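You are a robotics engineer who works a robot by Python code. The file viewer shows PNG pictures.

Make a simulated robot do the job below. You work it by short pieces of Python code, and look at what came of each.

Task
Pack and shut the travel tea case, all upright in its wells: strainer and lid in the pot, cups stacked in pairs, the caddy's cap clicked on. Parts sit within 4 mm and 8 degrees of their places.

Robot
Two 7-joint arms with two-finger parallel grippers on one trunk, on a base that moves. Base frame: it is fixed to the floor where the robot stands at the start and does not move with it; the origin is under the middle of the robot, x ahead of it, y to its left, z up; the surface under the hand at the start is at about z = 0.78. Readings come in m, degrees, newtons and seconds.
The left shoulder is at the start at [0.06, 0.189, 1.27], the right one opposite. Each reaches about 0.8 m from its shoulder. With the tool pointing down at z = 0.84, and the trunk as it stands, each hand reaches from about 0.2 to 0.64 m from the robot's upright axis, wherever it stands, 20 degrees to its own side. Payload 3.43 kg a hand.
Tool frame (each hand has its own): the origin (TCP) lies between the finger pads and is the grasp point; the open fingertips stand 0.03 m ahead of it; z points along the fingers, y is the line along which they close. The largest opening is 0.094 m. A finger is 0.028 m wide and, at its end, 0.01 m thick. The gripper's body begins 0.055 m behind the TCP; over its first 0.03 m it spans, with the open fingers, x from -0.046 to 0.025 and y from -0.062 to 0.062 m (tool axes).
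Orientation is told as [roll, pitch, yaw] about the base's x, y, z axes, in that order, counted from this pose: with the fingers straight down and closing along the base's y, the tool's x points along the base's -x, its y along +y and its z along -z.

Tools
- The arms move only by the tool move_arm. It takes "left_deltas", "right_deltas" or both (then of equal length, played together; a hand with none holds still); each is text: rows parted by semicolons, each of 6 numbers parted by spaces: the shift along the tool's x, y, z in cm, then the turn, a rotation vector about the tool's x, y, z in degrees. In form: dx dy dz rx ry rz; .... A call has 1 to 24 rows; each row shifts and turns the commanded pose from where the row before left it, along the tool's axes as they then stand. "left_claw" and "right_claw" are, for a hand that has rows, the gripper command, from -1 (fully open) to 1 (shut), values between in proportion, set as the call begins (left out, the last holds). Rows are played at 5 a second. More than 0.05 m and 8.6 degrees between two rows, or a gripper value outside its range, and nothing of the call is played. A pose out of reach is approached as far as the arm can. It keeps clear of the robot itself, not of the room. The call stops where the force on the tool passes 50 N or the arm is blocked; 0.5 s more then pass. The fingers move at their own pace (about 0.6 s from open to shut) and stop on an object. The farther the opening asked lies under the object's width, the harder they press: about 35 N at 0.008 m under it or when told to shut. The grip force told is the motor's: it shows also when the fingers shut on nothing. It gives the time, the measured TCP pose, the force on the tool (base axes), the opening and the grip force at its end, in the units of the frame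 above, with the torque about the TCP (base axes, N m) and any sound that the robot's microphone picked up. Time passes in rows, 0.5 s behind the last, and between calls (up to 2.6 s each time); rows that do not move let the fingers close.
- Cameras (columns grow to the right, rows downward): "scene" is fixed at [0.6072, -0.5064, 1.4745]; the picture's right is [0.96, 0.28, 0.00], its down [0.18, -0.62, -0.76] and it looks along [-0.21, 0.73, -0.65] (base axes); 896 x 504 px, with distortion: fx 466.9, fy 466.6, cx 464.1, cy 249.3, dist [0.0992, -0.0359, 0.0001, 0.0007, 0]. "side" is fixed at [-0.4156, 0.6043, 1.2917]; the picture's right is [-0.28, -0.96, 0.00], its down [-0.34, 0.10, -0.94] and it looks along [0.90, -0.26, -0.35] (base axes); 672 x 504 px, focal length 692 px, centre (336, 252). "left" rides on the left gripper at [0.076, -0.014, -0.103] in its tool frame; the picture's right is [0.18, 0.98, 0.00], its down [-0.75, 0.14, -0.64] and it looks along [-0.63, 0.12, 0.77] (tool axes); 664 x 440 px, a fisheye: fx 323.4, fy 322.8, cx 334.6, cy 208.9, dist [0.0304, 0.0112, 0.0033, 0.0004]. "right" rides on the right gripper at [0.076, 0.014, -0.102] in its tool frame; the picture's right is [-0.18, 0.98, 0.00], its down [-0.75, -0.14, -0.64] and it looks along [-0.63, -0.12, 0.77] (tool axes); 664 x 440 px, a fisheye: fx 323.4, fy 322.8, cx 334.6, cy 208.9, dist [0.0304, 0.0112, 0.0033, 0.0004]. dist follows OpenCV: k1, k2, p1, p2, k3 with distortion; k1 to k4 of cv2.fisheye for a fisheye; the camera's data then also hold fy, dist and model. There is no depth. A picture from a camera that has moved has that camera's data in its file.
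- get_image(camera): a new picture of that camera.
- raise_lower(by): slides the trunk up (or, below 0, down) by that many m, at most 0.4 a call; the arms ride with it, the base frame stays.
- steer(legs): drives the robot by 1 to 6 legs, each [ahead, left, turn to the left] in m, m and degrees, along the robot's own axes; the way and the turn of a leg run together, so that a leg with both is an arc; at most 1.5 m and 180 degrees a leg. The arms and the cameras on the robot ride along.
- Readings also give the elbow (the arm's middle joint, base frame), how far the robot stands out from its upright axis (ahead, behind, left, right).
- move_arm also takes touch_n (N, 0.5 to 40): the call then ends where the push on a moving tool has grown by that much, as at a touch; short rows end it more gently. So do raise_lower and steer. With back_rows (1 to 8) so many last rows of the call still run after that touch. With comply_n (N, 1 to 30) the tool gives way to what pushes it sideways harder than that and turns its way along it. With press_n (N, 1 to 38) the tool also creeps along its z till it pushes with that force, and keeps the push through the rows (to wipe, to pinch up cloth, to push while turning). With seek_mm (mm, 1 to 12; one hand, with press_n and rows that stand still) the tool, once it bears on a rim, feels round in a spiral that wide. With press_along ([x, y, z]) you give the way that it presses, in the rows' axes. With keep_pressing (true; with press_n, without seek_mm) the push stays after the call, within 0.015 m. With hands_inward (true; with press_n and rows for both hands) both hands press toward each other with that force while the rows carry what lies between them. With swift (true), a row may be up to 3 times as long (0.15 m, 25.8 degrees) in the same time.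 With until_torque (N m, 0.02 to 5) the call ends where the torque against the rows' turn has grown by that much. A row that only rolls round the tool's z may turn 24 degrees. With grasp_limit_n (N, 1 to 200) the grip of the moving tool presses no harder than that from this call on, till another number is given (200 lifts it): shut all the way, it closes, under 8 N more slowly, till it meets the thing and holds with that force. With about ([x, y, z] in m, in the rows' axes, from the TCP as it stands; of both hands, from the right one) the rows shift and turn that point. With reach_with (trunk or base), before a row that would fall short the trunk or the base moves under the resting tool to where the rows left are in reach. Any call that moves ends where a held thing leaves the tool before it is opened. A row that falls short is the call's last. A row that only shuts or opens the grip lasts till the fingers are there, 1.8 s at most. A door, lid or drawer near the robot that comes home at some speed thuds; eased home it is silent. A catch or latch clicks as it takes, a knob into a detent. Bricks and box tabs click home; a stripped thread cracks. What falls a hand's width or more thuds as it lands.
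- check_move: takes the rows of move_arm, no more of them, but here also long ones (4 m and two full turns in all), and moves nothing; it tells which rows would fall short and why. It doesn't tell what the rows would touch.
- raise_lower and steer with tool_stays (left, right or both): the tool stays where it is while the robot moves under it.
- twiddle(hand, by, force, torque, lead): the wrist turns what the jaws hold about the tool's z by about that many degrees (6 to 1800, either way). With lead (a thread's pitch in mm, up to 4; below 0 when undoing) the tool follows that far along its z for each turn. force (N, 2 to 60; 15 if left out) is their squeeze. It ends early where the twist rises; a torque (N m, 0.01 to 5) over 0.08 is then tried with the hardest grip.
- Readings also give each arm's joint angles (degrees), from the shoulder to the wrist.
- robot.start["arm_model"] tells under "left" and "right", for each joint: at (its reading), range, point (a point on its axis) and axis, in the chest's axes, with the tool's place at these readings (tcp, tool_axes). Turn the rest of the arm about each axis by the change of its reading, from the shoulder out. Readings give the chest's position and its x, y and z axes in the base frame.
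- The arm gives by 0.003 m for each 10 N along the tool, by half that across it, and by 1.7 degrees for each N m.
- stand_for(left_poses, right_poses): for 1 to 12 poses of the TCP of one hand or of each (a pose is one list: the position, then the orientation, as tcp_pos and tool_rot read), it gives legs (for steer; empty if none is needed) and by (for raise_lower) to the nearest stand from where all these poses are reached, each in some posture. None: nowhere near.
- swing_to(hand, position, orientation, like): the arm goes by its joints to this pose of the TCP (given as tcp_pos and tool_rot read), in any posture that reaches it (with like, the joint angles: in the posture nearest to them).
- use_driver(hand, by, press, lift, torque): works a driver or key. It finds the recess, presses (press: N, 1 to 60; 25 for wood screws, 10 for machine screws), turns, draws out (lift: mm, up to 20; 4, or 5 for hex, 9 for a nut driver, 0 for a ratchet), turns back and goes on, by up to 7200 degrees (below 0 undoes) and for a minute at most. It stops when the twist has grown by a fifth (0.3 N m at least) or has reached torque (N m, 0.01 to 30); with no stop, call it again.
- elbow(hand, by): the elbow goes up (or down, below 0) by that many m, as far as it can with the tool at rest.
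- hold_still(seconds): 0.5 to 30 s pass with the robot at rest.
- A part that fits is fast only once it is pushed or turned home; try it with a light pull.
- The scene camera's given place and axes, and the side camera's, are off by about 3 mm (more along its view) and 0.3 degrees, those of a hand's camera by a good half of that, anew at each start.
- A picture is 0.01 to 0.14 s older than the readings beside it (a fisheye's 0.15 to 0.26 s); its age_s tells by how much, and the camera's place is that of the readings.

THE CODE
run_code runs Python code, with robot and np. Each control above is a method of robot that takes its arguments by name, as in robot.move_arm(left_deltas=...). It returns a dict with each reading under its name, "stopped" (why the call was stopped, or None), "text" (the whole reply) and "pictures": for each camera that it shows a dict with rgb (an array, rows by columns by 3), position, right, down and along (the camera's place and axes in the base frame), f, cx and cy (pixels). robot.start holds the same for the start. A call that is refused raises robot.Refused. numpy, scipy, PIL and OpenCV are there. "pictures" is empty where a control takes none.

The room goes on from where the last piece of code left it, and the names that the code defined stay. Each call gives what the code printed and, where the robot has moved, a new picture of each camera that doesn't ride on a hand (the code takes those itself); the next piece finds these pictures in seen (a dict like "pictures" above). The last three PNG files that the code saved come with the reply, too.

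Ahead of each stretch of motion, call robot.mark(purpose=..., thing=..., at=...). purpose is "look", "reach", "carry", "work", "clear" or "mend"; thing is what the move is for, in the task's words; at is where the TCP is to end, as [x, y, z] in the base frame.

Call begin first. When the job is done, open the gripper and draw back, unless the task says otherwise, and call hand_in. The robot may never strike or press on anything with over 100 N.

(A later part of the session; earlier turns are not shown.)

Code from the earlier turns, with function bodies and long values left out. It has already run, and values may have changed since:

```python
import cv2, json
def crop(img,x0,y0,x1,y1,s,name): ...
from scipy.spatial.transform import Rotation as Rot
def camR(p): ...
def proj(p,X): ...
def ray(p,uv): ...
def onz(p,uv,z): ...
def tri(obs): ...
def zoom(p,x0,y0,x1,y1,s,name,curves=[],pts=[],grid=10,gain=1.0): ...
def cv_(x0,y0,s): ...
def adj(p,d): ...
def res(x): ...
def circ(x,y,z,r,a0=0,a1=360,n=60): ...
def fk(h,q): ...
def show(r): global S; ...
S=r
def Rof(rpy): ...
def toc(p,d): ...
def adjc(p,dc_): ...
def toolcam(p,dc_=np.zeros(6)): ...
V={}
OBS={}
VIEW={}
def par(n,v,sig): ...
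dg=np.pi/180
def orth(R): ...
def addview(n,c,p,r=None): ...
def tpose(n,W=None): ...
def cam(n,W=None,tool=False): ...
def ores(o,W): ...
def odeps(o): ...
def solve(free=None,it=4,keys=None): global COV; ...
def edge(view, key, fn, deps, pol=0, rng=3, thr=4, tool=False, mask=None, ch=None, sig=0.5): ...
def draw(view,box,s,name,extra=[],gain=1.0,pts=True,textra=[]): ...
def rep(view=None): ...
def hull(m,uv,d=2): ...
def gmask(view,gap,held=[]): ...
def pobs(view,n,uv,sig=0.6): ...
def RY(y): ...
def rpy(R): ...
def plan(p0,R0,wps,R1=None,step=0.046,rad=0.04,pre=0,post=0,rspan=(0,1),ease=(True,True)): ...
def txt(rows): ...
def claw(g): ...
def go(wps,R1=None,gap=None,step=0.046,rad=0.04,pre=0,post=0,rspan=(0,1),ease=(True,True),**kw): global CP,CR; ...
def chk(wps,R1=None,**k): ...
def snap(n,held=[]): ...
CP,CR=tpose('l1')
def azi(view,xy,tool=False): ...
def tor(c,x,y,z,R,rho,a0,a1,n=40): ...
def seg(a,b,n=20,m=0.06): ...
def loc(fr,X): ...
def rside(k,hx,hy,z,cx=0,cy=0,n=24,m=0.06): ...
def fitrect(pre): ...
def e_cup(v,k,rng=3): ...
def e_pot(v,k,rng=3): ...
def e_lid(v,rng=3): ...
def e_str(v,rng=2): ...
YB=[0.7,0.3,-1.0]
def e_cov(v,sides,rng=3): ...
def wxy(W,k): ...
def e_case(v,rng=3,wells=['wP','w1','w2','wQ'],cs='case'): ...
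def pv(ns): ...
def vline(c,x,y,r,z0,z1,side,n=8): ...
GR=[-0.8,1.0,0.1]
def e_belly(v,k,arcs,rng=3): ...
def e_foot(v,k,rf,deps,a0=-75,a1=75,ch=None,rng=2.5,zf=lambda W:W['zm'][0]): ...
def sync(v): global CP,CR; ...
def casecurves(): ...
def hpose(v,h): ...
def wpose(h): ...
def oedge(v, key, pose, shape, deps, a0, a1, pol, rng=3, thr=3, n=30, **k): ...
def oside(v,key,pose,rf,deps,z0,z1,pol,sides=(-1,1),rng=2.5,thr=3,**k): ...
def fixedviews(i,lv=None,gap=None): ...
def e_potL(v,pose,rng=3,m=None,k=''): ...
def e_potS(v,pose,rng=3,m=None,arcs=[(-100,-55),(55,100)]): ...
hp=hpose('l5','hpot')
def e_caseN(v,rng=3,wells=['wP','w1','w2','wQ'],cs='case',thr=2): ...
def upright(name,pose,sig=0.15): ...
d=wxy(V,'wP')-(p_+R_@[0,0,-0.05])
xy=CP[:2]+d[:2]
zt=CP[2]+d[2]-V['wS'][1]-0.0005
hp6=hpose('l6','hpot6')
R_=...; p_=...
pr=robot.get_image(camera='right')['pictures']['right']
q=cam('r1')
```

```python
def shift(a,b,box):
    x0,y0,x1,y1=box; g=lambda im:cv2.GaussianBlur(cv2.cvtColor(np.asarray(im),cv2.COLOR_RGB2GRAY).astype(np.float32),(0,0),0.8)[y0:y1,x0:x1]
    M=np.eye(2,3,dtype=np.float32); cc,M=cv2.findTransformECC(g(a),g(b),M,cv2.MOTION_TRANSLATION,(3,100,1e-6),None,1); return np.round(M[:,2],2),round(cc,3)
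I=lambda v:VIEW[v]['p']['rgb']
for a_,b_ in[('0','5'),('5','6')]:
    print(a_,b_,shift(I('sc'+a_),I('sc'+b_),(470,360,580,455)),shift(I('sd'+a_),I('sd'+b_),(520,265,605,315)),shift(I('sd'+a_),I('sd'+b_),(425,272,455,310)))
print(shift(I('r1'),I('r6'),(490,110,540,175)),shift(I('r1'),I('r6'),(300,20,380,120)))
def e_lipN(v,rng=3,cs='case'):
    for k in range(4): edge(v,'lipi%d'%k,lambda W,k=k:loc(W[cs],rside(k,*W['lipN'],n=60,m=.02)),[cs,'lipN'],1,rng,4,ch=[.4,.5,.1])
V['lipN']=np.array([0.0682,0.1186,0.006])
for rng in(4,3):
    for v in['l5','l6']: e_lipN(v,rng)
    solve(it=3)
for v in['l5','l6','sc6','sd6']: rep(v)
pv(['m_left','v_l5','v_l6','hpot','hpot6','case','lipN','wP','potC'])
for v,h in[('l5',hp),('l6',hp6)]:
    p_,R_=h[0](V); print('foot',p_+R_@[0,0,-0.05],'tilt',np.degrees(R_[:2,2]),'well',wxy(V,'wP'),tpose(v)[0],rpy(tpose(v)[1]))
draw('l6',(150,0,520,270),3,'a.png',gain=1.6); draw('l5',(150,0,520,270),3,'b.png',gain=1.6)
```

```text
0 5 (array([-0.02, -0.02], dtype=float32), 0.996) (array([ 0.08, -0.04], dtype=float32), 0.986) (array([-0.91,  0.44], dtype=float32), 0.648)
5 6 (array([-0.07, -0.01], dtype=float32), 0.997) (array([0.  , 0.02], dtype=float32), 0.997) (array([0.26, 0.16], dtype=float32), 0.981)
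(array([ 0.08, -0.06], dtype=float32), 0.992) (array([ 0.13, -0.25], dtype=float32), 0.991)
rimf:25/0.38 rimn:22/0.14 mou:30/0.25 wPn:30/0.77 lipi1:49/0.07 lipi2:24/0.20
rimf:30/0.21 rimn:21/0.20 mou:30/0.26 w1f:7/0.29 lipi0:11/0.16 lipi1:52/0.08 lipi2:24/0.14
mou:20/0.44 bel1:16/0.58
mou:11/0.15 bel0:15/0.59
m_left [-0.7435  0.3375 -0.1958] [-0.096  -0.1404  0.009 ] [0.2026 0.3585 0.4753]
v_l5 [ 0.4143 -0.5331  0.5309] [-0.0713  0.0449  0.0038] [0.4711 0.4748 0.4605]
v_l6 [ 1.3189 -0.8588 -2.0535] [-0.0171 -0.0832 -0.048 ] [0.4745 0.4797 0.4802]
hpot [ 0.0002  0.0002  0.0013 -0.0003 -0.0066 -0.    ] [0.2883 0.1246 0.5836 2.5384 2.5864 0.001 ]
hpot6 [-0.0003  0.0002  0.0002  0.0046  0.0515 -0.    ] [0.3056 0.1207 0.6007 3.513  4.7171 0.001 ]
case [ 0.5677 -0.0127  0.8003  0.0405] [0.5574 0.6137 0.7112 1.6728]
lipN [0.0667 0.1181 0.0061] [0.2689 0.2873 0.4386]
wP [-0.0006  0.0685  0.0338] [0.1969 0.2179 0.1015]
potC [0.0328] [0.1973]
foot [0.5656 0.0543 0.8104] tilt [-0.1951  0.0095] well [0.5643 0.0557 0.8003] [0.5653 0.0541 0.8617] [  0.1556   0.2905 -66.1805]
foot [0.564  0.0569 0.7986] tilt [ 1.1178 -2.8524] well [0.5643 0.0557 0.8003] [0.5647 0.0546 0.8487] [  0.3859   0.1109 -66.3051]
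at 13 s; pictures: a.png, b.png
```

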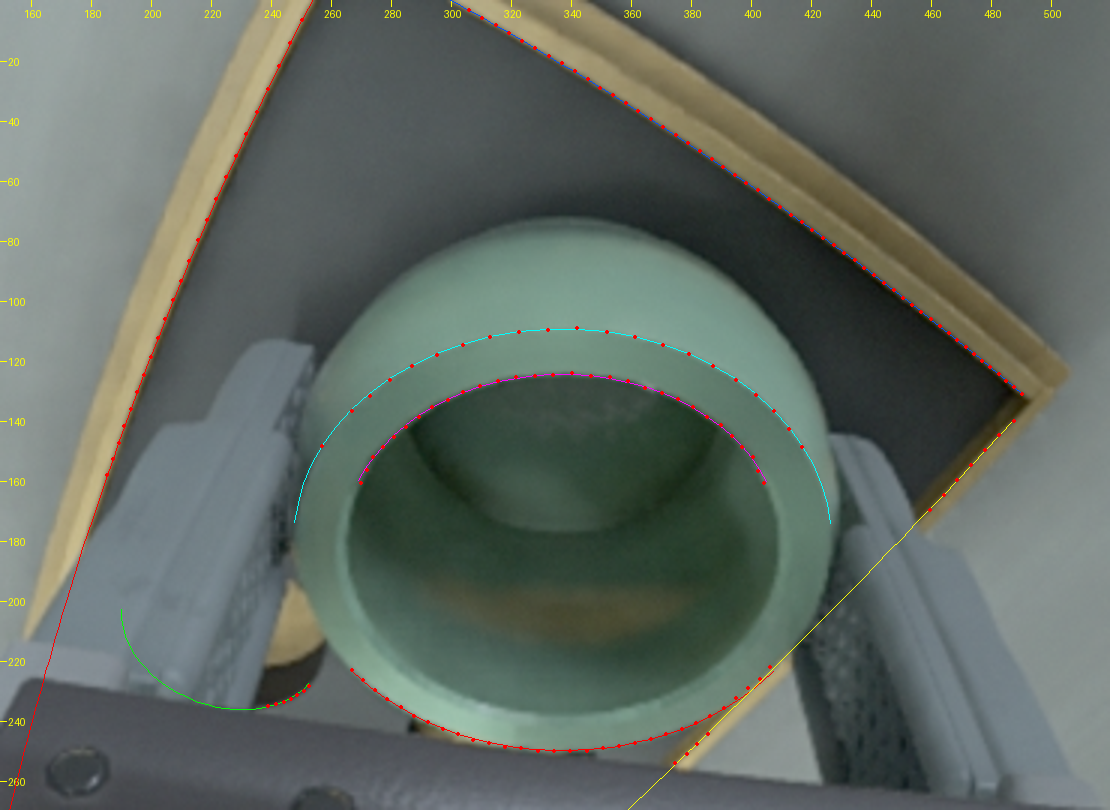

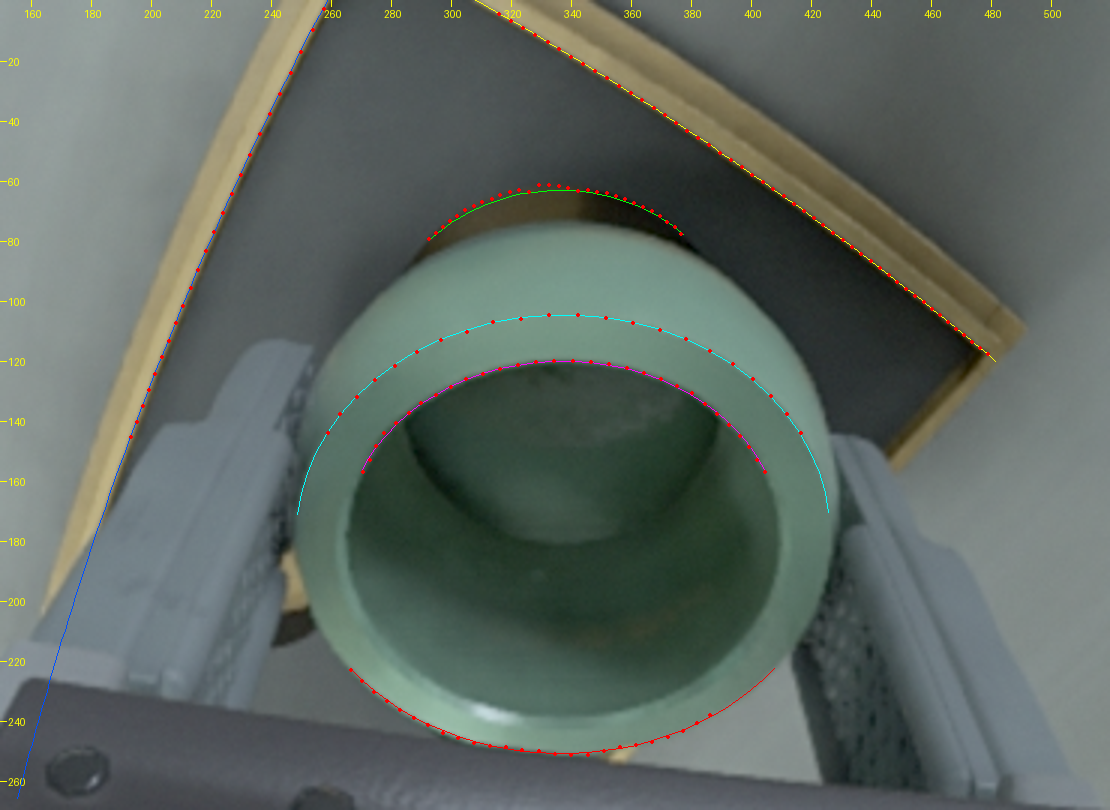

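```python
def lmask(n,lv,held=[],base=None):
    g=S['left_finger_gap']; q=cam(n); p_,R_=tpose(lv); m=np.zeros(q['rgb'].shape[:2],np.uint8) if base is None else base.copy(); T=lambda X:proj(q,np.array(X)@R_.T+p_)
    for s_ in(-1,1): hull(m,T([[x,s_*(g/2+y),z] for x in(-.014,.014) for y in(0,.012) for z in(0.03,-0.06)]),1)
    hull(m,T([[x,y,z] for x in(-.025,.025) for y in(-.062,.062) for z in(-0.055,-0.2)]),1)
    hull(m,T([[x,y,z] for x in(-.046,.025) for y in(-.02,.02) for z in(-0.06,-0.12)]),1)
    VIEW[n]['fmask']=m.copy()
    for h in held: hull(m,T(h),2)
    VIEW[n]['mask']=m
potH=[np.vstack([circ(0,0,0.017,0.041),circ(0,0,0.03,0.038),circ(0,0,0.002,0.037),circ(0,0,0.052,0.034)])]
# the idle right hand: same pose as r1 up to a tiny flex
def rview(n,p):
    addview(n,'right',p,S); VIEW[n]['pos'],VIEW[n]['R']=VIEW['r1']['pos'],VIEW['r1']['R']; par('v_'+n,V['v_r1'],.1)
    OBS['tie'+n]={'raw':lambda W:(W['v_'+n]-W['v_r1'])/np.array([.0002]*3+[.02*dg]*3),'deps':['v_'+n,'v_r1']}
rview('r6',pr); lmask('r6','l6',potH,VIEW['r1']['mask'])
par('bB',[0.0],.001)
for it in range(2):
    e_case('r6',2.5,['w1','w2'])
    for i,(a0,a1) in enumerate([(-110,-50),(50,110)]): oedge('r6','bel%d'%i,hp6,lambda W:(W['potB'][0]-W['pot'][2],W['potB'][1],W['potB'][2]+W['bB'][0]),['potB','pot','bB'],a0,a1,-1,2.5,2,ch=GR,mask=VIEW['r6']['fmask'],sig=0.4)
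    oedge('r6','mou',hp6,lambda W:(0,W['pot'][3],0),['pot'],-110,110,1,2.5,3,mask=VIEW['r6']['fmask'])
    oedge('r6','rimn',hp6,lambda W:(0,W['potR'][0],0),['potR'],-80,-20,1,2.5,2,mask=VIEW['r6']['fmask'])
    solve(it=2)
rep('r6'); pv(['v_l5','v_l6','hpot','hpot6','case','lipN','wP','bB'])
for v,h in[('l5',hp),('l6',hp6)]:
    p_,R_=h[0](V); print('foot',p_+R_@[0,0,-0.05],'tilt',np.degrees(R_[:2,2]),'well',wxy(V,'wP'),tpose(v)[0],rpy(tpose(v)[1]))
ft=circ(0,0,-0.05,0.0322)@R_.T+p_
draw('r6',(535,80,615,165),12,'a.png',[ft]+casecurves()[:1],gain=1.6)
zoom(cam('sc6'),505,320,560,360,18,'b.png',[ft],gain=2.2); zoom(cam('sd6'),452,268,510,303,18,'c.png',[ft],gain=2.2)
```

```text
lipf0:15/0.18 lipf1:22/0.53 lipi2:28/0.04 w1n:24/0.09 w1f:30/0.09 w1b:16/0.07 w2n:24/0.06 w2f:30/0.07 w2b:16/0.03 bel0:30/0.23 bel1:26/0.28 mou:12/0.27 rimn:26/0.15
v_l5 [ 0.4021 -0.5357  0.6199] [-0.0677  0.0446  0.0093] [0.4708 0.4738 0.4585]
v_l6 [ 1.233  -0.8663 -2.2909] [-0.0456 -0.117  -0.0196] [0.4724 0.4765 0.4743]
hpot [ 0.0002  0.0002  0.0012 -0.0002 -0.0067 -0.    ] [0.2875 0.1245 0.5823 2.5312 2.5731 0.001 ]
hpot6 [-0.      0.0001 -0.0001  0.0054  0.0564 -0.    ] [0.2927 0.1208 0.5842 3.4403 3.9952 0.001 ]
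case [ 0.5676 -0.0127  0.8003  0.0408] [0.5552 0.6121 0.7105 1.6436]
lipN [0.0666 0.118  0.0059] [0.2647 0.2794 0.4303]
wP [-0.0005  0.0684  0.0338] [0.1916 0.2131 0.101 ]
bB [0.0001] [0.1618]
foot [0.5655 0.0544 0.8105] tilt [-0.1912  0.0118] well [0.5643 0.0556 0.8003] [0.5653 0.054  0.8618] [  0.1574   0.2937 -66.1749]
foot [0.5636 0.0573 0.7987] tilt [ 1.2437 -3.0617] well [0.5643 0.0556 0.8003] [0.5646 0.0546 0.8485] [  0.4054   0.0712 -66.2767]
at 13 s; pictures: a.png, b.png, c.png
```

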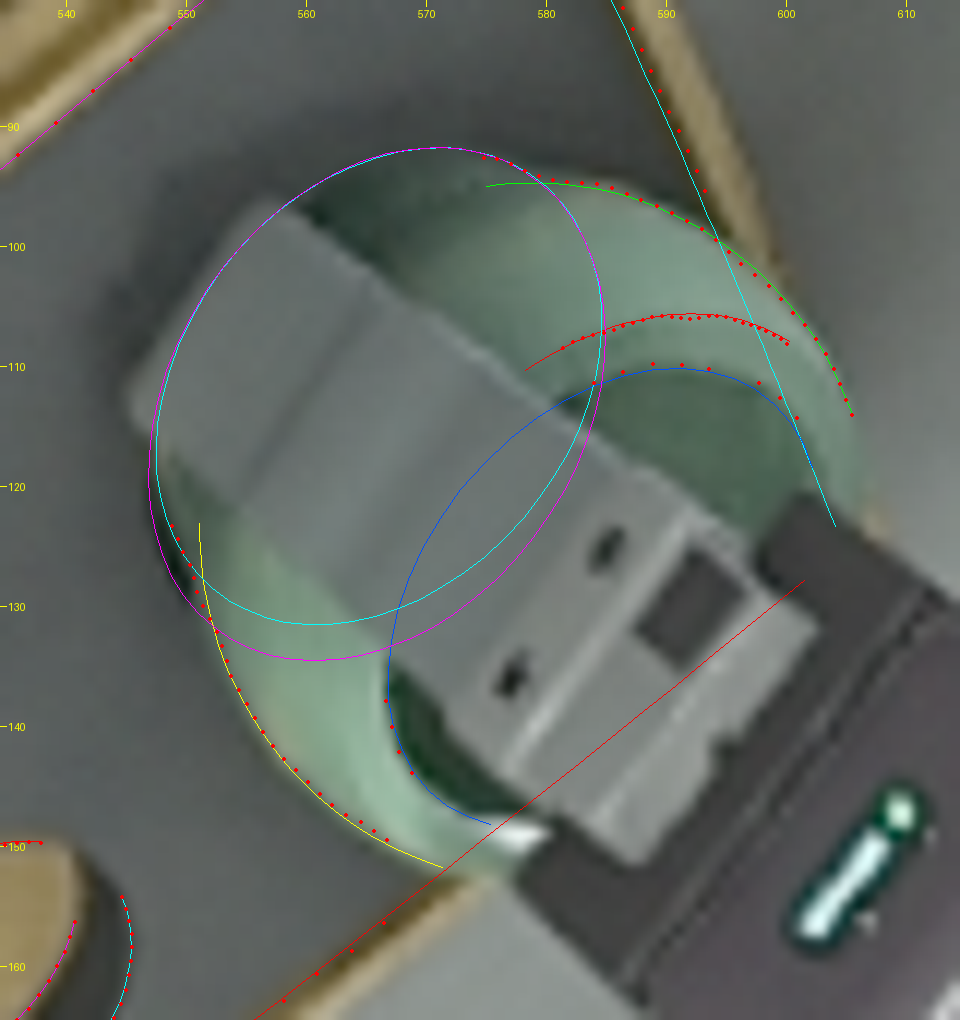

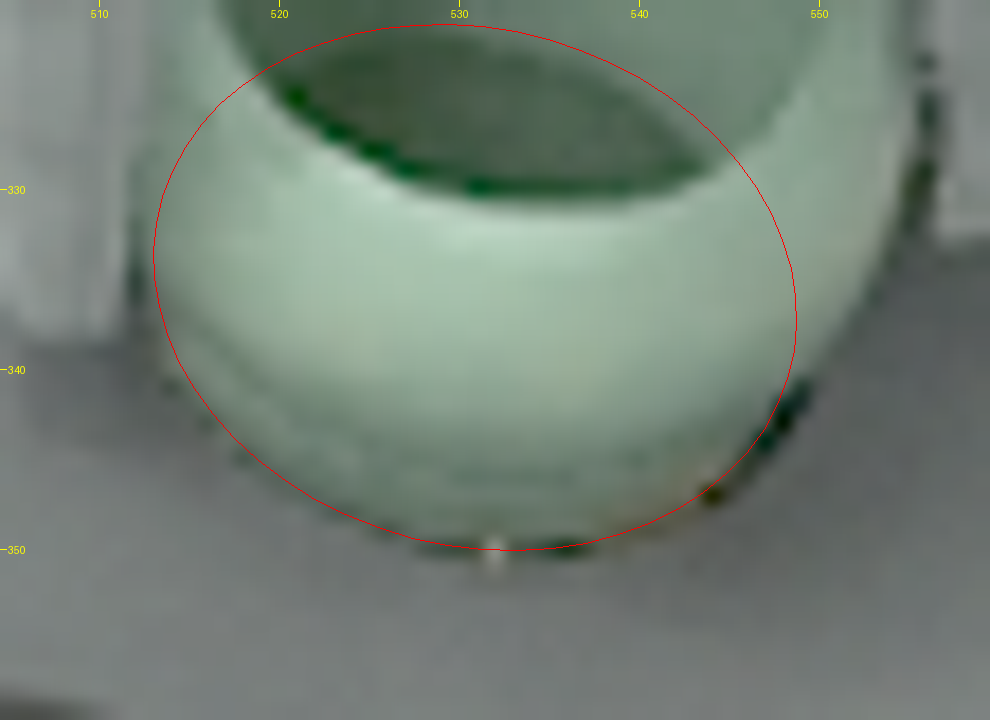

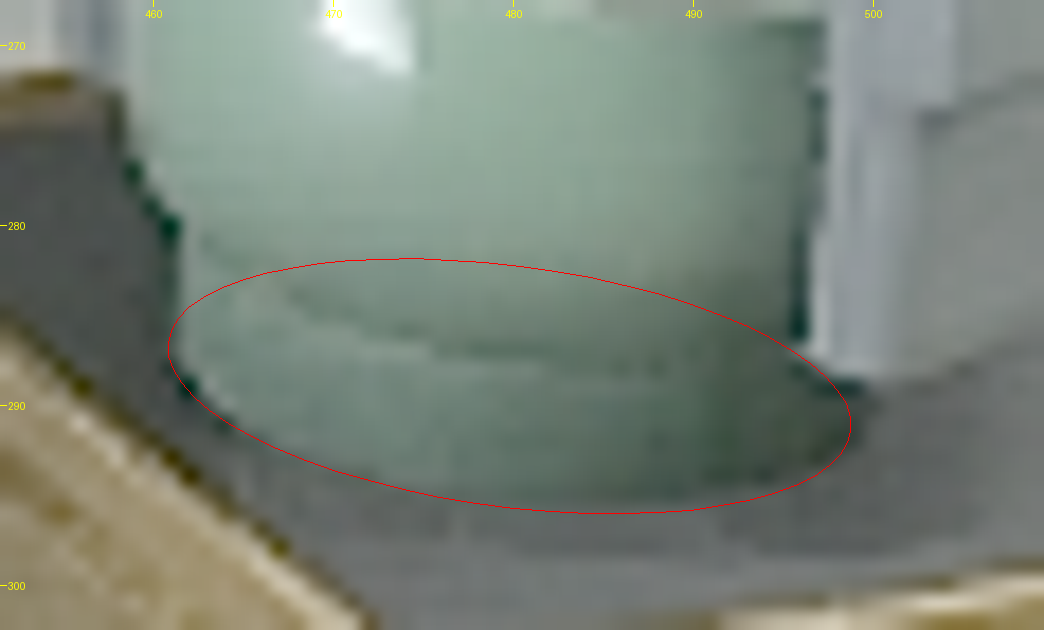

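```python
sync('l6')
def aim(pose,lp,target,yaw=None):
    # tool pose that puts the held object's point lp at target, upright
    p_,R_=pose[0](V); z=R_[:,2]; ax=np.cross(z,[0,0,1]); dR=Rot.from_rotvec(ax).as_matrix()
    if yaw is not None:
        Rn=dR@R_; cur=np.arctan2(Rn[1,0],Rn[0,0]); dR=Rot.from_euler('z',yaw-cur).as_matrix()@dR
    pt=p_+R_@np.array(lp); return np.array(target)+dR@(CP-pt),dR@CR
w=wxy(V,'wP')
T,Rn=aim(hp6,[0,0,-0.05],w+[0.0001,-0.0002,0]); print(T,rpy(Rn))
rows1,_=plan(CP,CR,[T],Rn,step=0.001,ease=(False,False))
T2=T-[0,0,V['wS'][1]+0.0005]
rows2,_=plan(T,Rn,[T2],Rn,step=0.003,post=3)
robot.mark(purpose='mend',thing='pot',at=[float(x) for x in T2])
r=robot.move_arm(left_deltas=txt(rows1+rows2),touch_n=5); show(r); CP,CR=T2,Rn
snap('l7',potH); fixedviews(7,'l7')
zoom(cam('l7'),150,0,520,270,3,'a.png',casecurves(),gain=1.5,grid=20); zoom(cam('sd7'),430,235,540,315,10,'b.png',casecurves()[:1],gain=1.5)
```

```text
actual-cmd mm [ 0.0279 -0.2999 12.2862] rpy [  0.4054   0.0712 -66.2767] cmd [  0.2326   0.223  -66.1796]
[0.5643 0.0554 0.8502] [  0.3121  -3.2321 -66.2741]
t 14.9 stopped stopped in row 6 (left hand): the force on the tool changed by as much as was asked; the commanded pose now lies on the row's line, as far along as the tool got pos [0.5621, 0.056, 0.8504] rot [0.0, -2.7, -66.3] F [0.5, -0.3, -2.1] T [0.0, -0.04, 0.0] gap 0.0793 grip 16.1
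   | left joints allow a turn about the tool's z of: [110.0, -230.0]
   | stopped in row 6 (left hand): the force on the tool changed by as much as was asked; the commanded pose now lies on the row's line, as far along as the tool got
at 15 s; pictures: scene, side, a.png, b.png
```

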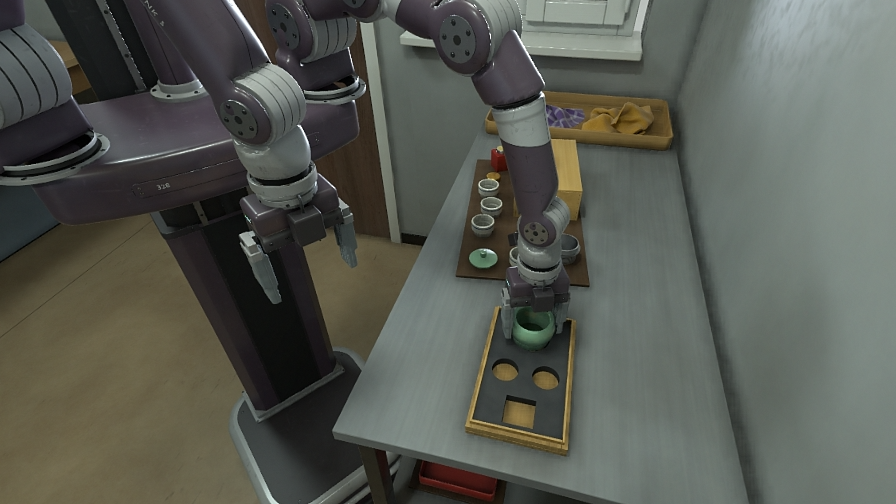

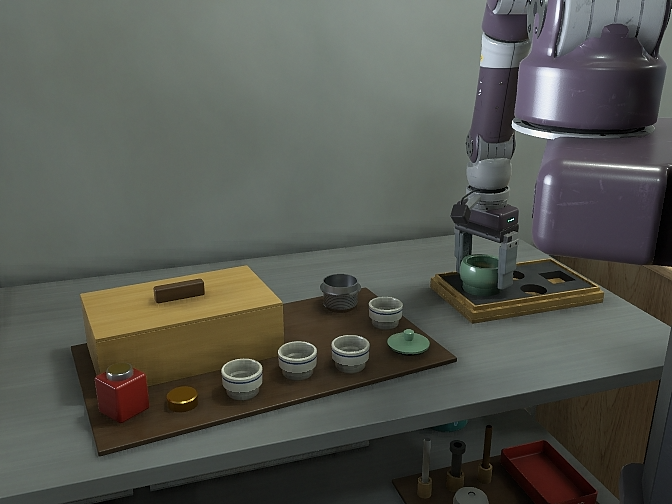

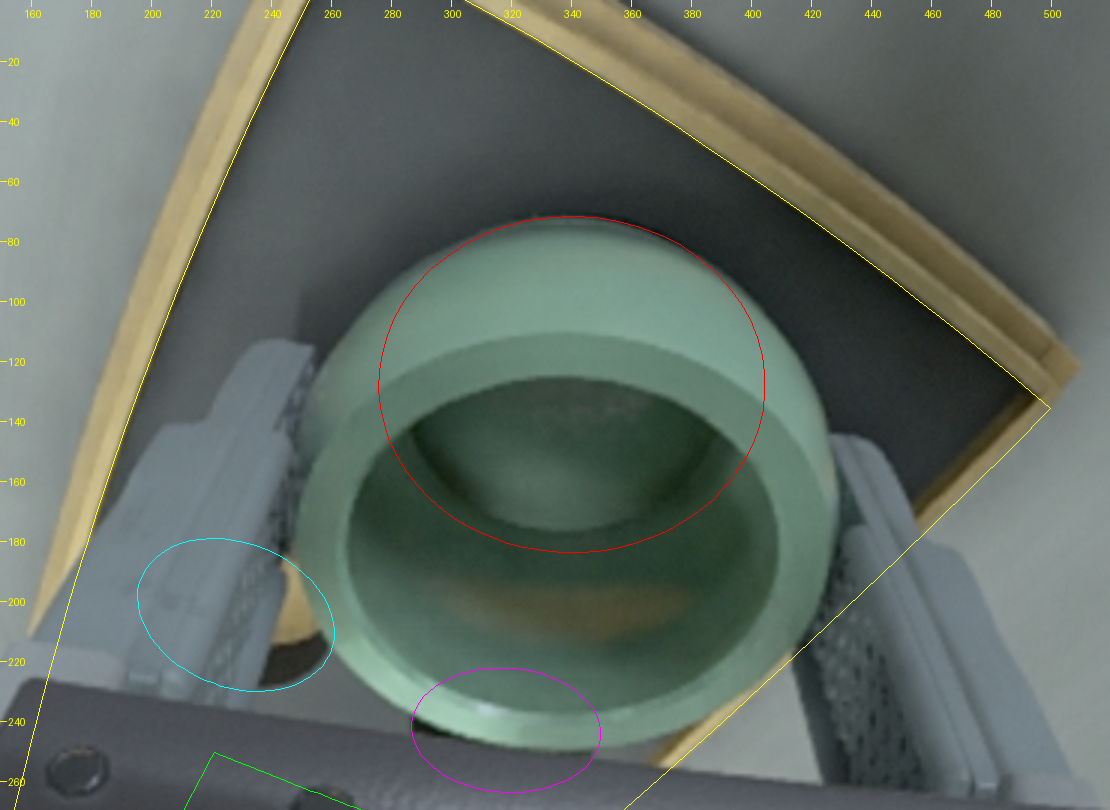

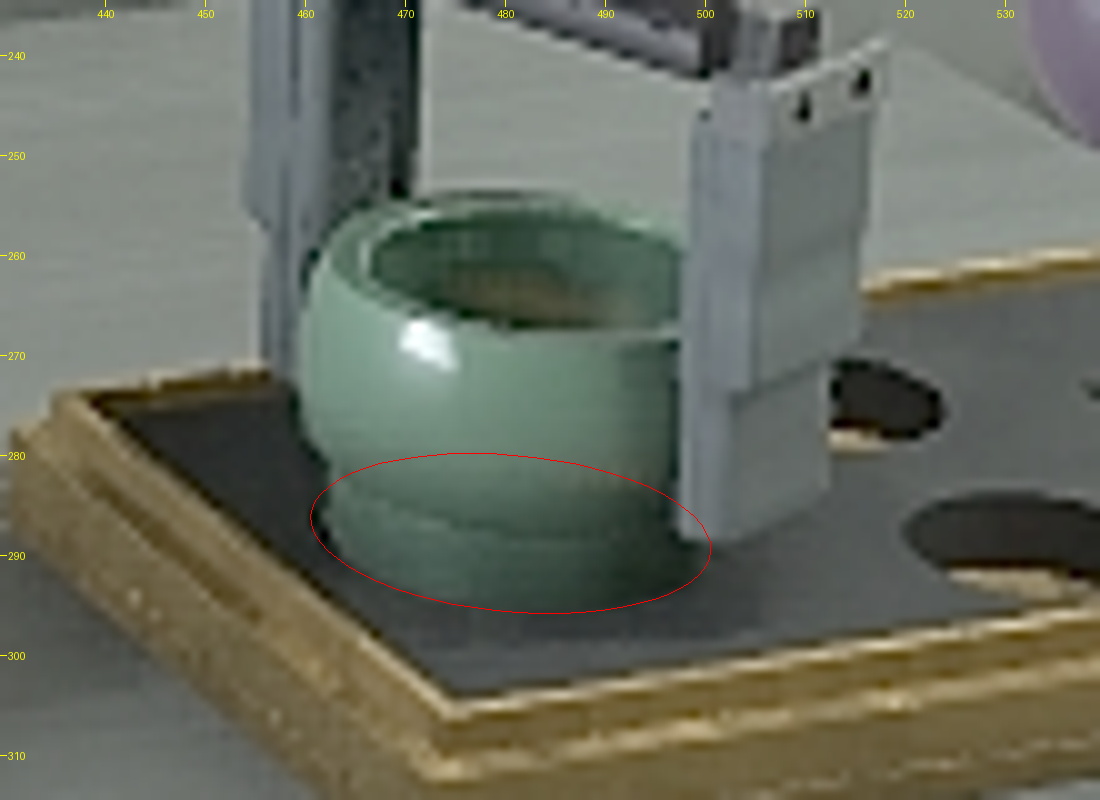

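```python
par('hpot7',list(V['hpot6']),[.002,.0002,.002,0.3*dg,5*dg,1e-6]); hp7=hpose('l7','hpot7')
rview('r7',robot.get_image(camera='right')['pictures']['right']); lmask('r7','l7',potH,VIEW['r1']['mask'])
def fitpot(i,hp_):
    l,rr='l%s'%i,'r%s'%i
    for rng in(5,3,2.5):
        e_potL(l,hp_,rng,VIEW[l]['fmask']); e_caseN(l,rng,['w1']); e_lipN(l,rng)
        if rng<5:
            for v in['sc%s'%i,'sd%s'%i]:
                oedge(v,'mou',hp_,lambda W:(0,W['pot'][3],0),['pot'],-110,110,1,rng,3); e_potS(v,hp_,rng)
            e_case(rr,2.5,['w1','w2'])
            for j,(a0,a1) in enumerate([(-110,-70),(70,110)]): oedge(rr,'bel%d'%j,hp_,lambda W:(W['potB'][0]-W['pot'][2],W['potB'][1],W['potB'][2]+W['bB'][0]),['potB','pot','bB'],a0,a1,-1,2.5,2,ch=GR,mask=VIEW[rr]['fmask'],sig=0.4)
            oedge(rr,'mou',hp_,lambda W:(0,W['pot'][3],0),['pot'],-110,110,1,2.5,3,mask=VIEW[rr]['fmask'])
        solve(it=2)
fitpot(7,hp7)
for v in['l7','sc7','sd7','r7']: rep(v)
pv(['v_l5','v_l6','v_l7','hpot','hpot6','hpot7','case','lipN','wP'])
for v,h in[('l5',hp),('l6',hp6),('l7',hp7)]:
    p_,R_=h[0](V); print('foot',p_+R_@[0,0,-0.05],'tilt',np.degrees(R_[:2,2]),'well',wxy(V,'wP'),tpose(v)[0],rpy(tpose(v)[1]))
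ft=circ(0,0,-0.05,0.0322)@R_.T+p_
zoom(cam('r7'),535,80,615,165,12,'a.png',gain=1.8)
zoom(cam('sc7'),505,320,560,360,18,'b.png',gain=2.2); zoom(cam('l7'),270,50,410,120,8,'c.png',[ft]+casecurves()[:1],gain=2.2)
print(shift(I('sc5'),I('sc7'),(470,360,580,455)),shift(I('sd5'),I('sd7'),(520,265,605,315)))
```

```text
rimf:30/0.31 rimn:22/0.11 mou:30/0.26 w1f:7/0.10 lipi0:10/0.14 lipi1:51/0.09 lipi2:25/0.13
mou:22/0.35 bel1:15/0.46
mou:9/0.20 bel0:13/0.58
lipf0:15/0.17 lipf1:19/0.35 lipi2:28/0.08 w1n:24/0.08 w1f:30/0.10 w1b:16/0.10 w2n:24/0.05 w2f:30/0.09 w2b:16/0.06 bel0:27/0.16 bel1:30/0.12 mou:10/0.23
v_l5 [-0.2106 -0.3156  0.865 ] [-0.052   0.1143  0.0295] [0.4215 0.422  0.4309]
v_l6 [ 0.6423 -0.5945 -1.6045] [-0.0353 -0.0811  0.0202] [0.4208 0.4224 0.4154]
v_l7 [ 1.4143 -0.6708 -0.9733] [-0.0259 -0.1221 -0.0634] [0.4219 0.4222 0.4132]
hpot [ 0.0003  0.0002  0.0012 -0.0015 -0.0076 -0.    ] [0.2813 0.1148 0.5616 2.5334 2.5366 0.001 ]
hpot6 [-0.0002  0.0001  0.0002  0.0053  0.0511 -0.    ] [0.2829 0.111  0.5565 3.3915 3.7178 0.001 ]
hpot7 [-0.0004  0.0001  0.0002  0.0069  0.0638 -0.    ] [0.2837 0.1109 0.5585 3.5523 3.6548 0.001 ]
case [ 0.5673 -0.0125  0.8004  0.0416] [0.4984 0.5603 0.6706 1.5242]
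lipN [0.0671 0.118  0.0056] [0.2536 0.2688 0.4107]
wP [-0.0003  0.0684  0.0338] [0.1889 0.2082 0.0999]
foot [0.565  0.0546 0.8108] tilt [-0.212   0.0169] well [0.5642 0.0558 0.8004] [0.5647 0.0543 0.862 ] [  0.0999   0.3363 -66.1551]
foot [0.5632 0.0572 0.7991] tilt [ 1.1526 -2.7956] well [0.5642 0.0558 0.8004] [0.564  0.0549 0.8492] [  0.3766   0.0951 -66.2369]
foot [0.5633 0.0556 0.7992] tilt [ 0.5811 -0.6092] well [0.5642 0.0558 0.8004] [0.5636 0.0554 0.8493] [  0.1061  -2.8664 -66.356 ]
(array([-0.24, -0.02], dtype=float32), 0.993) (array([0.24, 0.07], dtype=float32), 0.989)
at 15 s; pictures: a.png, b.png, c.png
```

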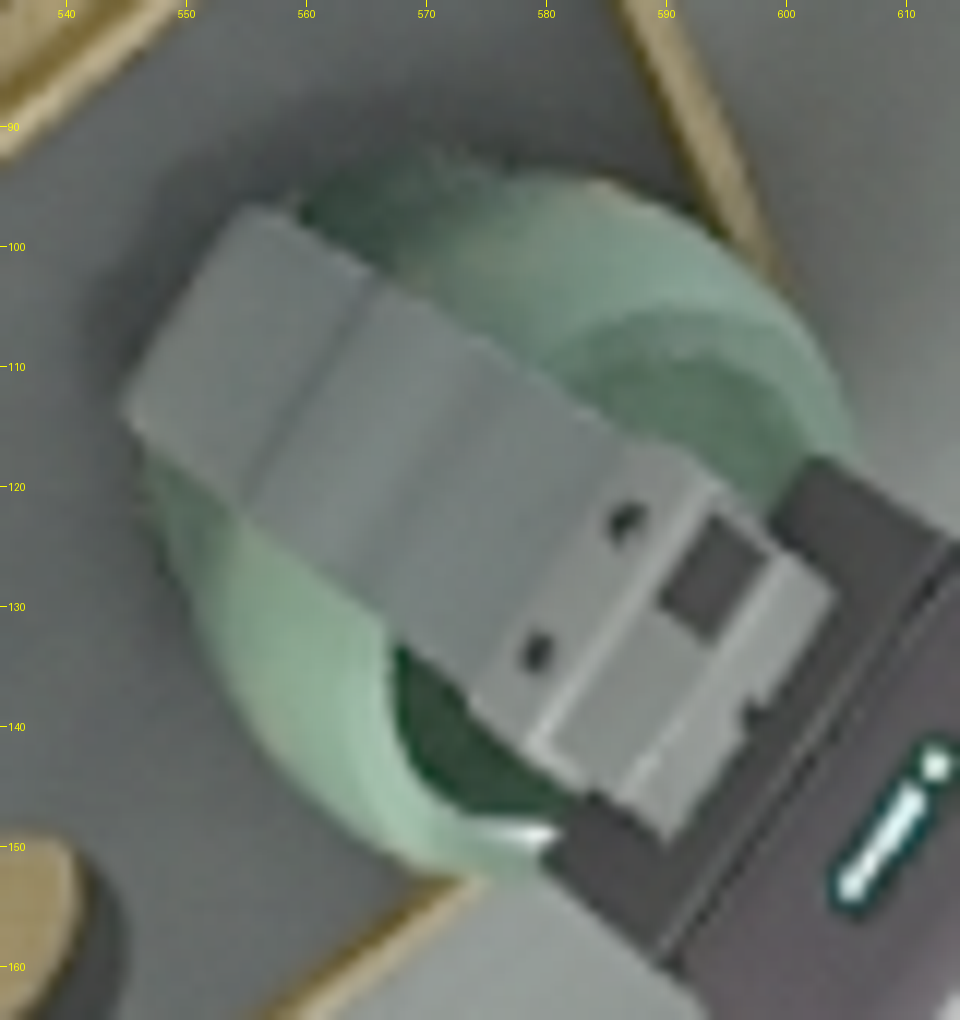

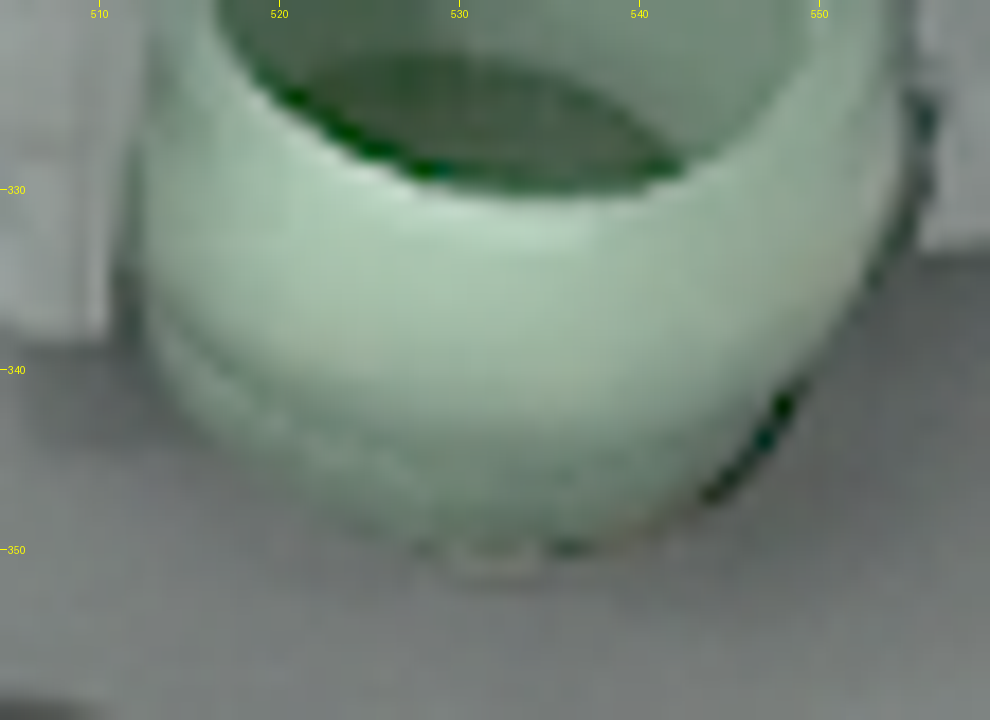

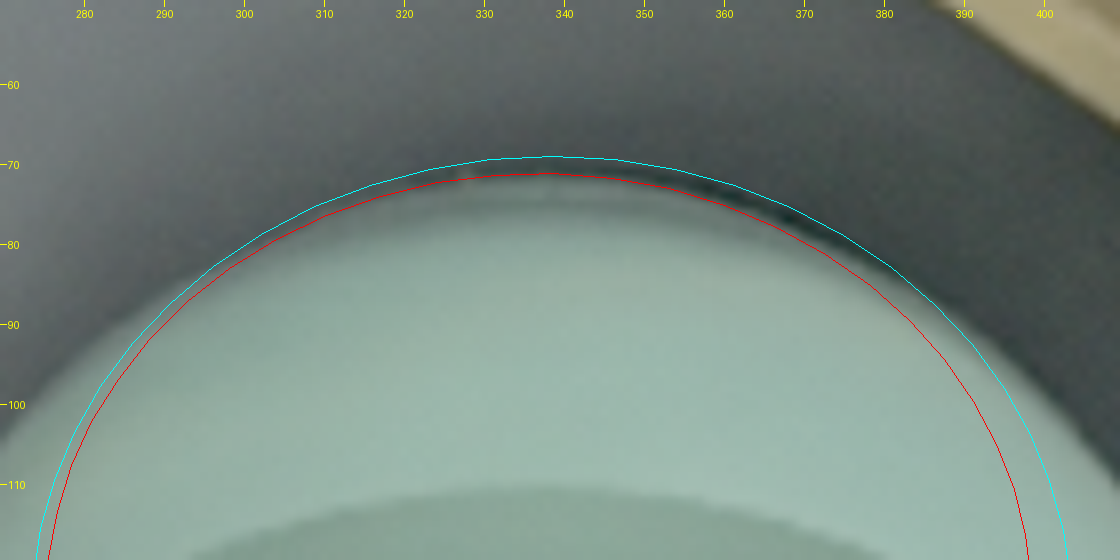

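```python
sync('l7')
T=CP+CR[:,1]*0.0016+[0,0,0.0005]; T2=T.copy(); T2[2]=CP[2]-0.0135
rows1,_=plan(CP,CR,[T],step=0.001,ease=(False,False),post=1)
rows2,_=plan(T,CR,[T2],step=0.003,post=3)
robot.mark(purpose='mend',thing='pot',at=[float(x) for x in T2])
r=robot.move_arm(left_deltas=txt(rows1+rows2),touch_n=5); show(r); CP=T2
snap('l8',potH); fixedviews(8,'l8')
zoom(cam('l8'),150,0,520,270,3,'a.png',casecurves(),gain=1.5,grid=20); zoom(cam('sd8'),430,235,540,315,10,'b.png',casecurves()[:1],gain=1.5)
```

```text
actual-cmd mm [-0.7429 -0.0209 13.8035] rpy [  0.1061  -2.8664 -66.356 ] cmd [  0.3121  -3.2321 -66.2741]
t 17.6 stopped stopped in row 11 (left hand): the force on the tool changed by as much as was asked; the commanded pose now lies on the row's line, as far along as the tool got pos [0.5649, 0.0551, 0.8389] rot [-0.1, -2.7, -66.3] F [-0.3, 0.0, -2.6] T [-0.01, 0.0, 0.0] gap 0.0793 grip 16.0
   | left joints allow a turn about the tool's z of: [110.0, -230.0]
   | stopped in row 11 (left hand): the force on the tool changed by as much as was asked; the commanded pose now lies on the row's line, as far along as the tool got
at 18 s; pictures: scene, side, a.png, b.png
```

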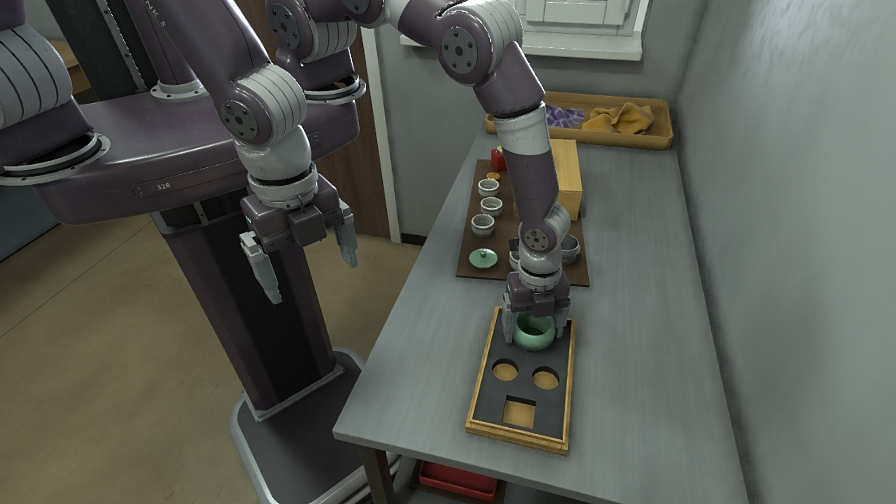

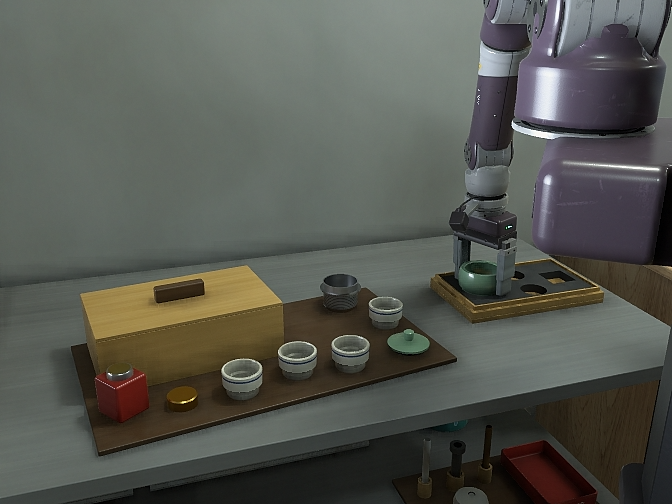

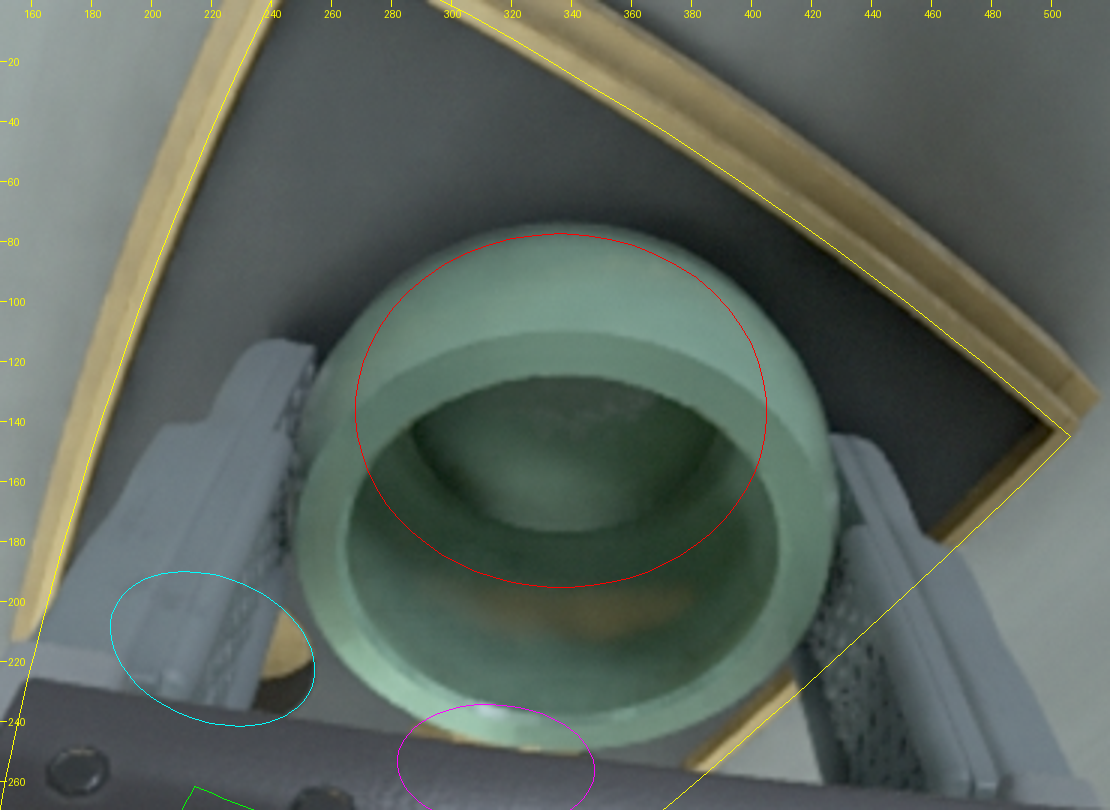

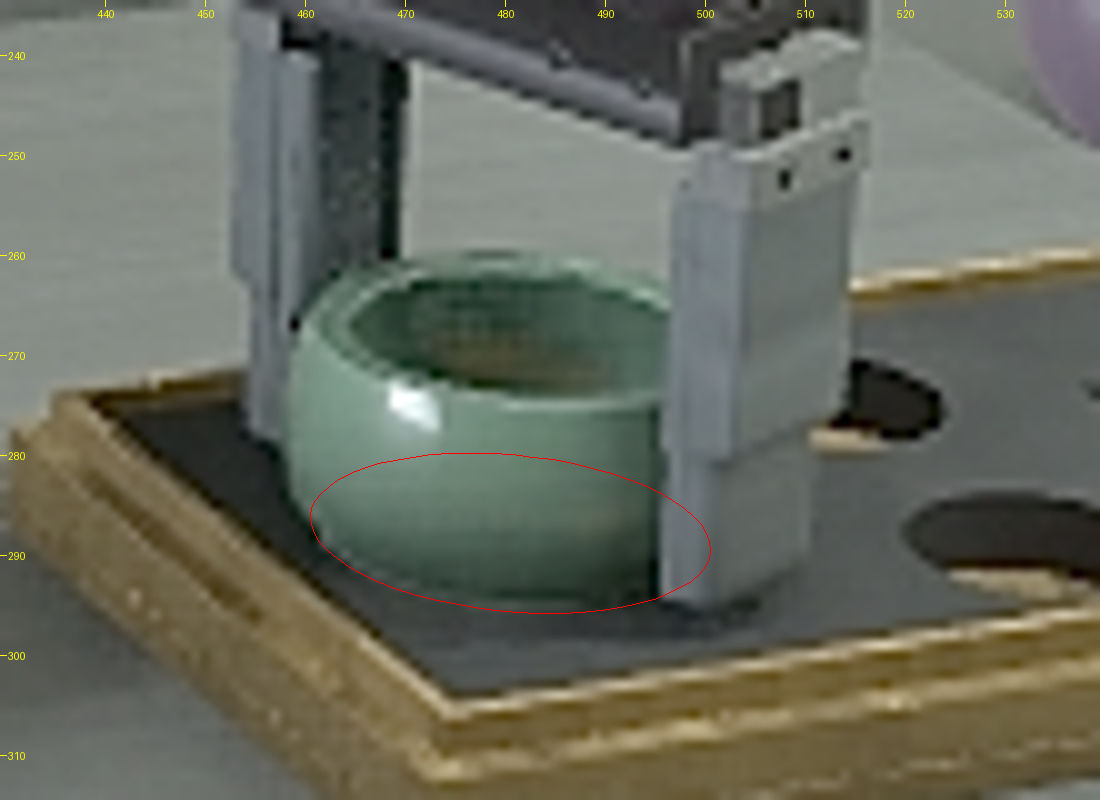

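```python
CS='case'
def newcase(n,sig=0.0006):
    global CS
    old=CS; par(n,V[old],.05); OBS['tie'+n]={'raw':lambda W:(W[n]-W[old])/np.array([sig,sig,1e-5,sig*6]),'deps':[n,old]}; CS=n
def wxy(W,k): return loc(W[CS],[[W[k][0],W[k][1],0]])[0]
def casecurves():
    cs=V[CS]; L=V['lipN']
    return [loc(cs,circ(*V['wP'][:2],0,V['wP'][2])),loc(cs,circ(*V['w1'],0,V['wS'][0])),loc(cs,circ(*V['w2'],0,V['wS'][0])),loc(cs,np.vstack([rside(k,V['wQ'][2],V['wQ'][2],0,*V['wQ'][:2],m=0) for k in range(4)])),loc(cs,np.vstack([rside(k,*L,m=0) for k in range(4)]))]
newcase('c2')
def fitpot(i,hp_):
    l,rr='l%s'%i,'r%s'%i
    for rng in(5,2.5):
        e_potL(l,hp_,rng,VIEW[l]['fmask']); e_caseN(l,rng,['w1'],CS); e_lipN(l,rng,CS)
        if rng<5:
            for v in['sc%s'%i,'sd%s'%i]:
                lmask(v,l,potH); fm=VIEW[v]['fmask']
                oedge(v,'mou',hp_,lambda W:(0,W['pot'][3],0),['pot'],-110,110,1,rng,3,mask=fm); e_potS(v,hp_,rng,fm); e_case(v,2.5,['w1','w2','wQ'],CS)
            e_case(rr,2.5,['w1','w2'],CS)
            for j,(a0,a1) in enumerate([(-110,-70),(70,110)]): oedge(rr,'bel%d'%j,hp_,lambda W:(W['potB'][0]-W['pot'][2],W['potB'][1],W['potB'][2]+W['bB'][0]),['potB','pot','bB'],a0,a1,-1,2.5,2,ch=GR,mask=VIEW[rr]['fmask'],sig=0.4)
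            oedge(rr,'mou',hp_,lambda W:(0,W['pot'][3],0),['pot'],-110,110,1,2.5,3,mask=VIEW[rr]['fmask'])
        solve(it=2)
par('hpot8',list(V['hpot7']),[.002,.0002,.002,0.3*dg,5*dg,1e-6]); hp8=hpose('l8','hpot8')
rview('r8',robot.get_image(camera='right')['pictures']['right']); lmask('r8','l8',potH,VIEW['r1']['mask'])
fitpot(7,hp7); fitpot(8,hp8)
pv(['m_left','v_l7','v_l8','case','c2','lipN','wP','w1','w2','wQ','str','zm'])
for v,h in[('l5',hp),('l6',hp6),('l7',hp7),('l8',hp8)]:
    p_,R_=h[0](V); print('foot',p_+R_@[0,0,-0.05],'tilt',np.degrees(R_[:2,2]),'well',wxy(V,'wP'),tpose(v)[0],rpy(tpose(v)[1]))
assert (p_+R_@[0,0,-0.05])[2]<0.7885
sync('l8')
sx,sy=V['str'][:2]
robot.mark(purpose='clear',thing='pot',at=[float(CP[0]),float(CP[1]),float(CP[2])])
r=robot.move_arm(left_deltas='0 0 0 0 0 0',left_claw=claw(0.089)); show(r)
robot.mark(purpose='reach',thing='strainer',at=[float(sx),float(sy),0.85])
r=go([[CP[0],CP[1],0.905],[sx,sy,0.905],[sx,sy,0.874]],RY(-50),rad=[0.03,0.04])
snap('l9'); fixedviews(9,'l9')
zoom(cam('l9'),0,0,664,300,2,'a.png',[circ(*V[k]) for k in ['cupC','cupD','str','lid']],grid=20)
zoom(cam('l9'),260,50,420,210,6,'b.png',gain=1.6)
```

```text
m_left [-0.8447  0.2548 -0.3851] [-0.1497 -0.1162  0.0056] [0.1795 0.3355 0.446 ]
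v_l7 [ 0.7508 -0.6318 -0.6332] [-0.0194 -0.0438  0.0105] [0.3878 0.3857 0.375 ]
v_l8 [-0.0605  0.1547 -0.1877] [-0.0835 -0.0278  0.0356] [0.3869 0.3853 0.3715]
case [ 0.5676 -0.0125  0.8001  0.0409] [0.4546 0.5188 0.6292 1.4864]
c2 [ 0.5669 -0.0125  0.8001  0.0442] [0.4532 0.5169 0.6293 1.4969]
lipN [0.0675 0.118  0.0055] [0.225  0.2455 0.373 ]
wP [-0.0002  0.0682  0.0338] [0.1794 0.1871 0.0974]
w1 [-0.0338 -0.0141] [0.1287 0.1359]
w2 [ 0.034  -0.0141] [0.1538 0.1448]
wQ [-0.0002 -0.085   0.0239] [0.1794 0.1702 0.0738]
str [0.5904 0.301  0.8332 0.0272] [0.479  0.4161 0.6544 0.214 ]
zm [0.7873] [0.6659]
foot [0.565  0.0545 0.8106] tilt [-0.2083  0.0006] well [0.5637 0.0556 0.8001] [0.5647 0.0543 0.8618] [  0.083    0.3337 -66.182 ]
foot [0.5635 0.0569 0.7991] tilt [ 1.0536 -2.682 ] well [0.5637 0.0556 0.8001] [0.5641 0.0549 0.8494] [  0.4068   0.1011 -66.2726]
foot [0.5628 0.0551 0.7992] tilt [ 0.5609 -0.3735] well [0.5637 0.0556 0.8001] [0.5629 0.0554 0.8496] [  0.0369  -2.829  -66.2786]
foot [0.5645 0.0557 0.7875] tilt [0.286 0.105] well [0.5637 0.0556 0.8001] [0.5643 0.0564 0.8381] [ -0.1213  -2.8545 -66.3096]
actual-cmd mm [-0.7394  0.3307  2.2812] rpy [ -0.1213  -2.8545 -66.3096] cmd [  0.1061  -2.8664 -66.356 ]
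t 18.8 stopped None pos [0.5627, 0.0578, 0.8375] rot [-0.2, -2.7, -66.3] F [0.1, -0.1, 0.3] T [-0.02, 0.0, 0.0] gap 0.0887 grip 0.2
   | left_mean force: [-0.03, -0.11, 0.0]
   | right_mean force: [-0.18, -0.04, -0.32]
   | left joints allow a turn about the tool's z of: [110.0, -230.0]
rows 9 aim [0.5904 0.301  0.874 ]
t 21.0 stopped None pos [0.5894, 0.3007, 0.8749] rot [0.0, 0.1, -50.1] F [1.0, 0.3, 0.5] T [0.02, 0.02, -0.01] gap 0.0887 grip 0.0
   | left joints allow a turn about the tool's z of: [100.0, -230.0]
at 21 s; pictures: scene, side, a.png, b.png
```

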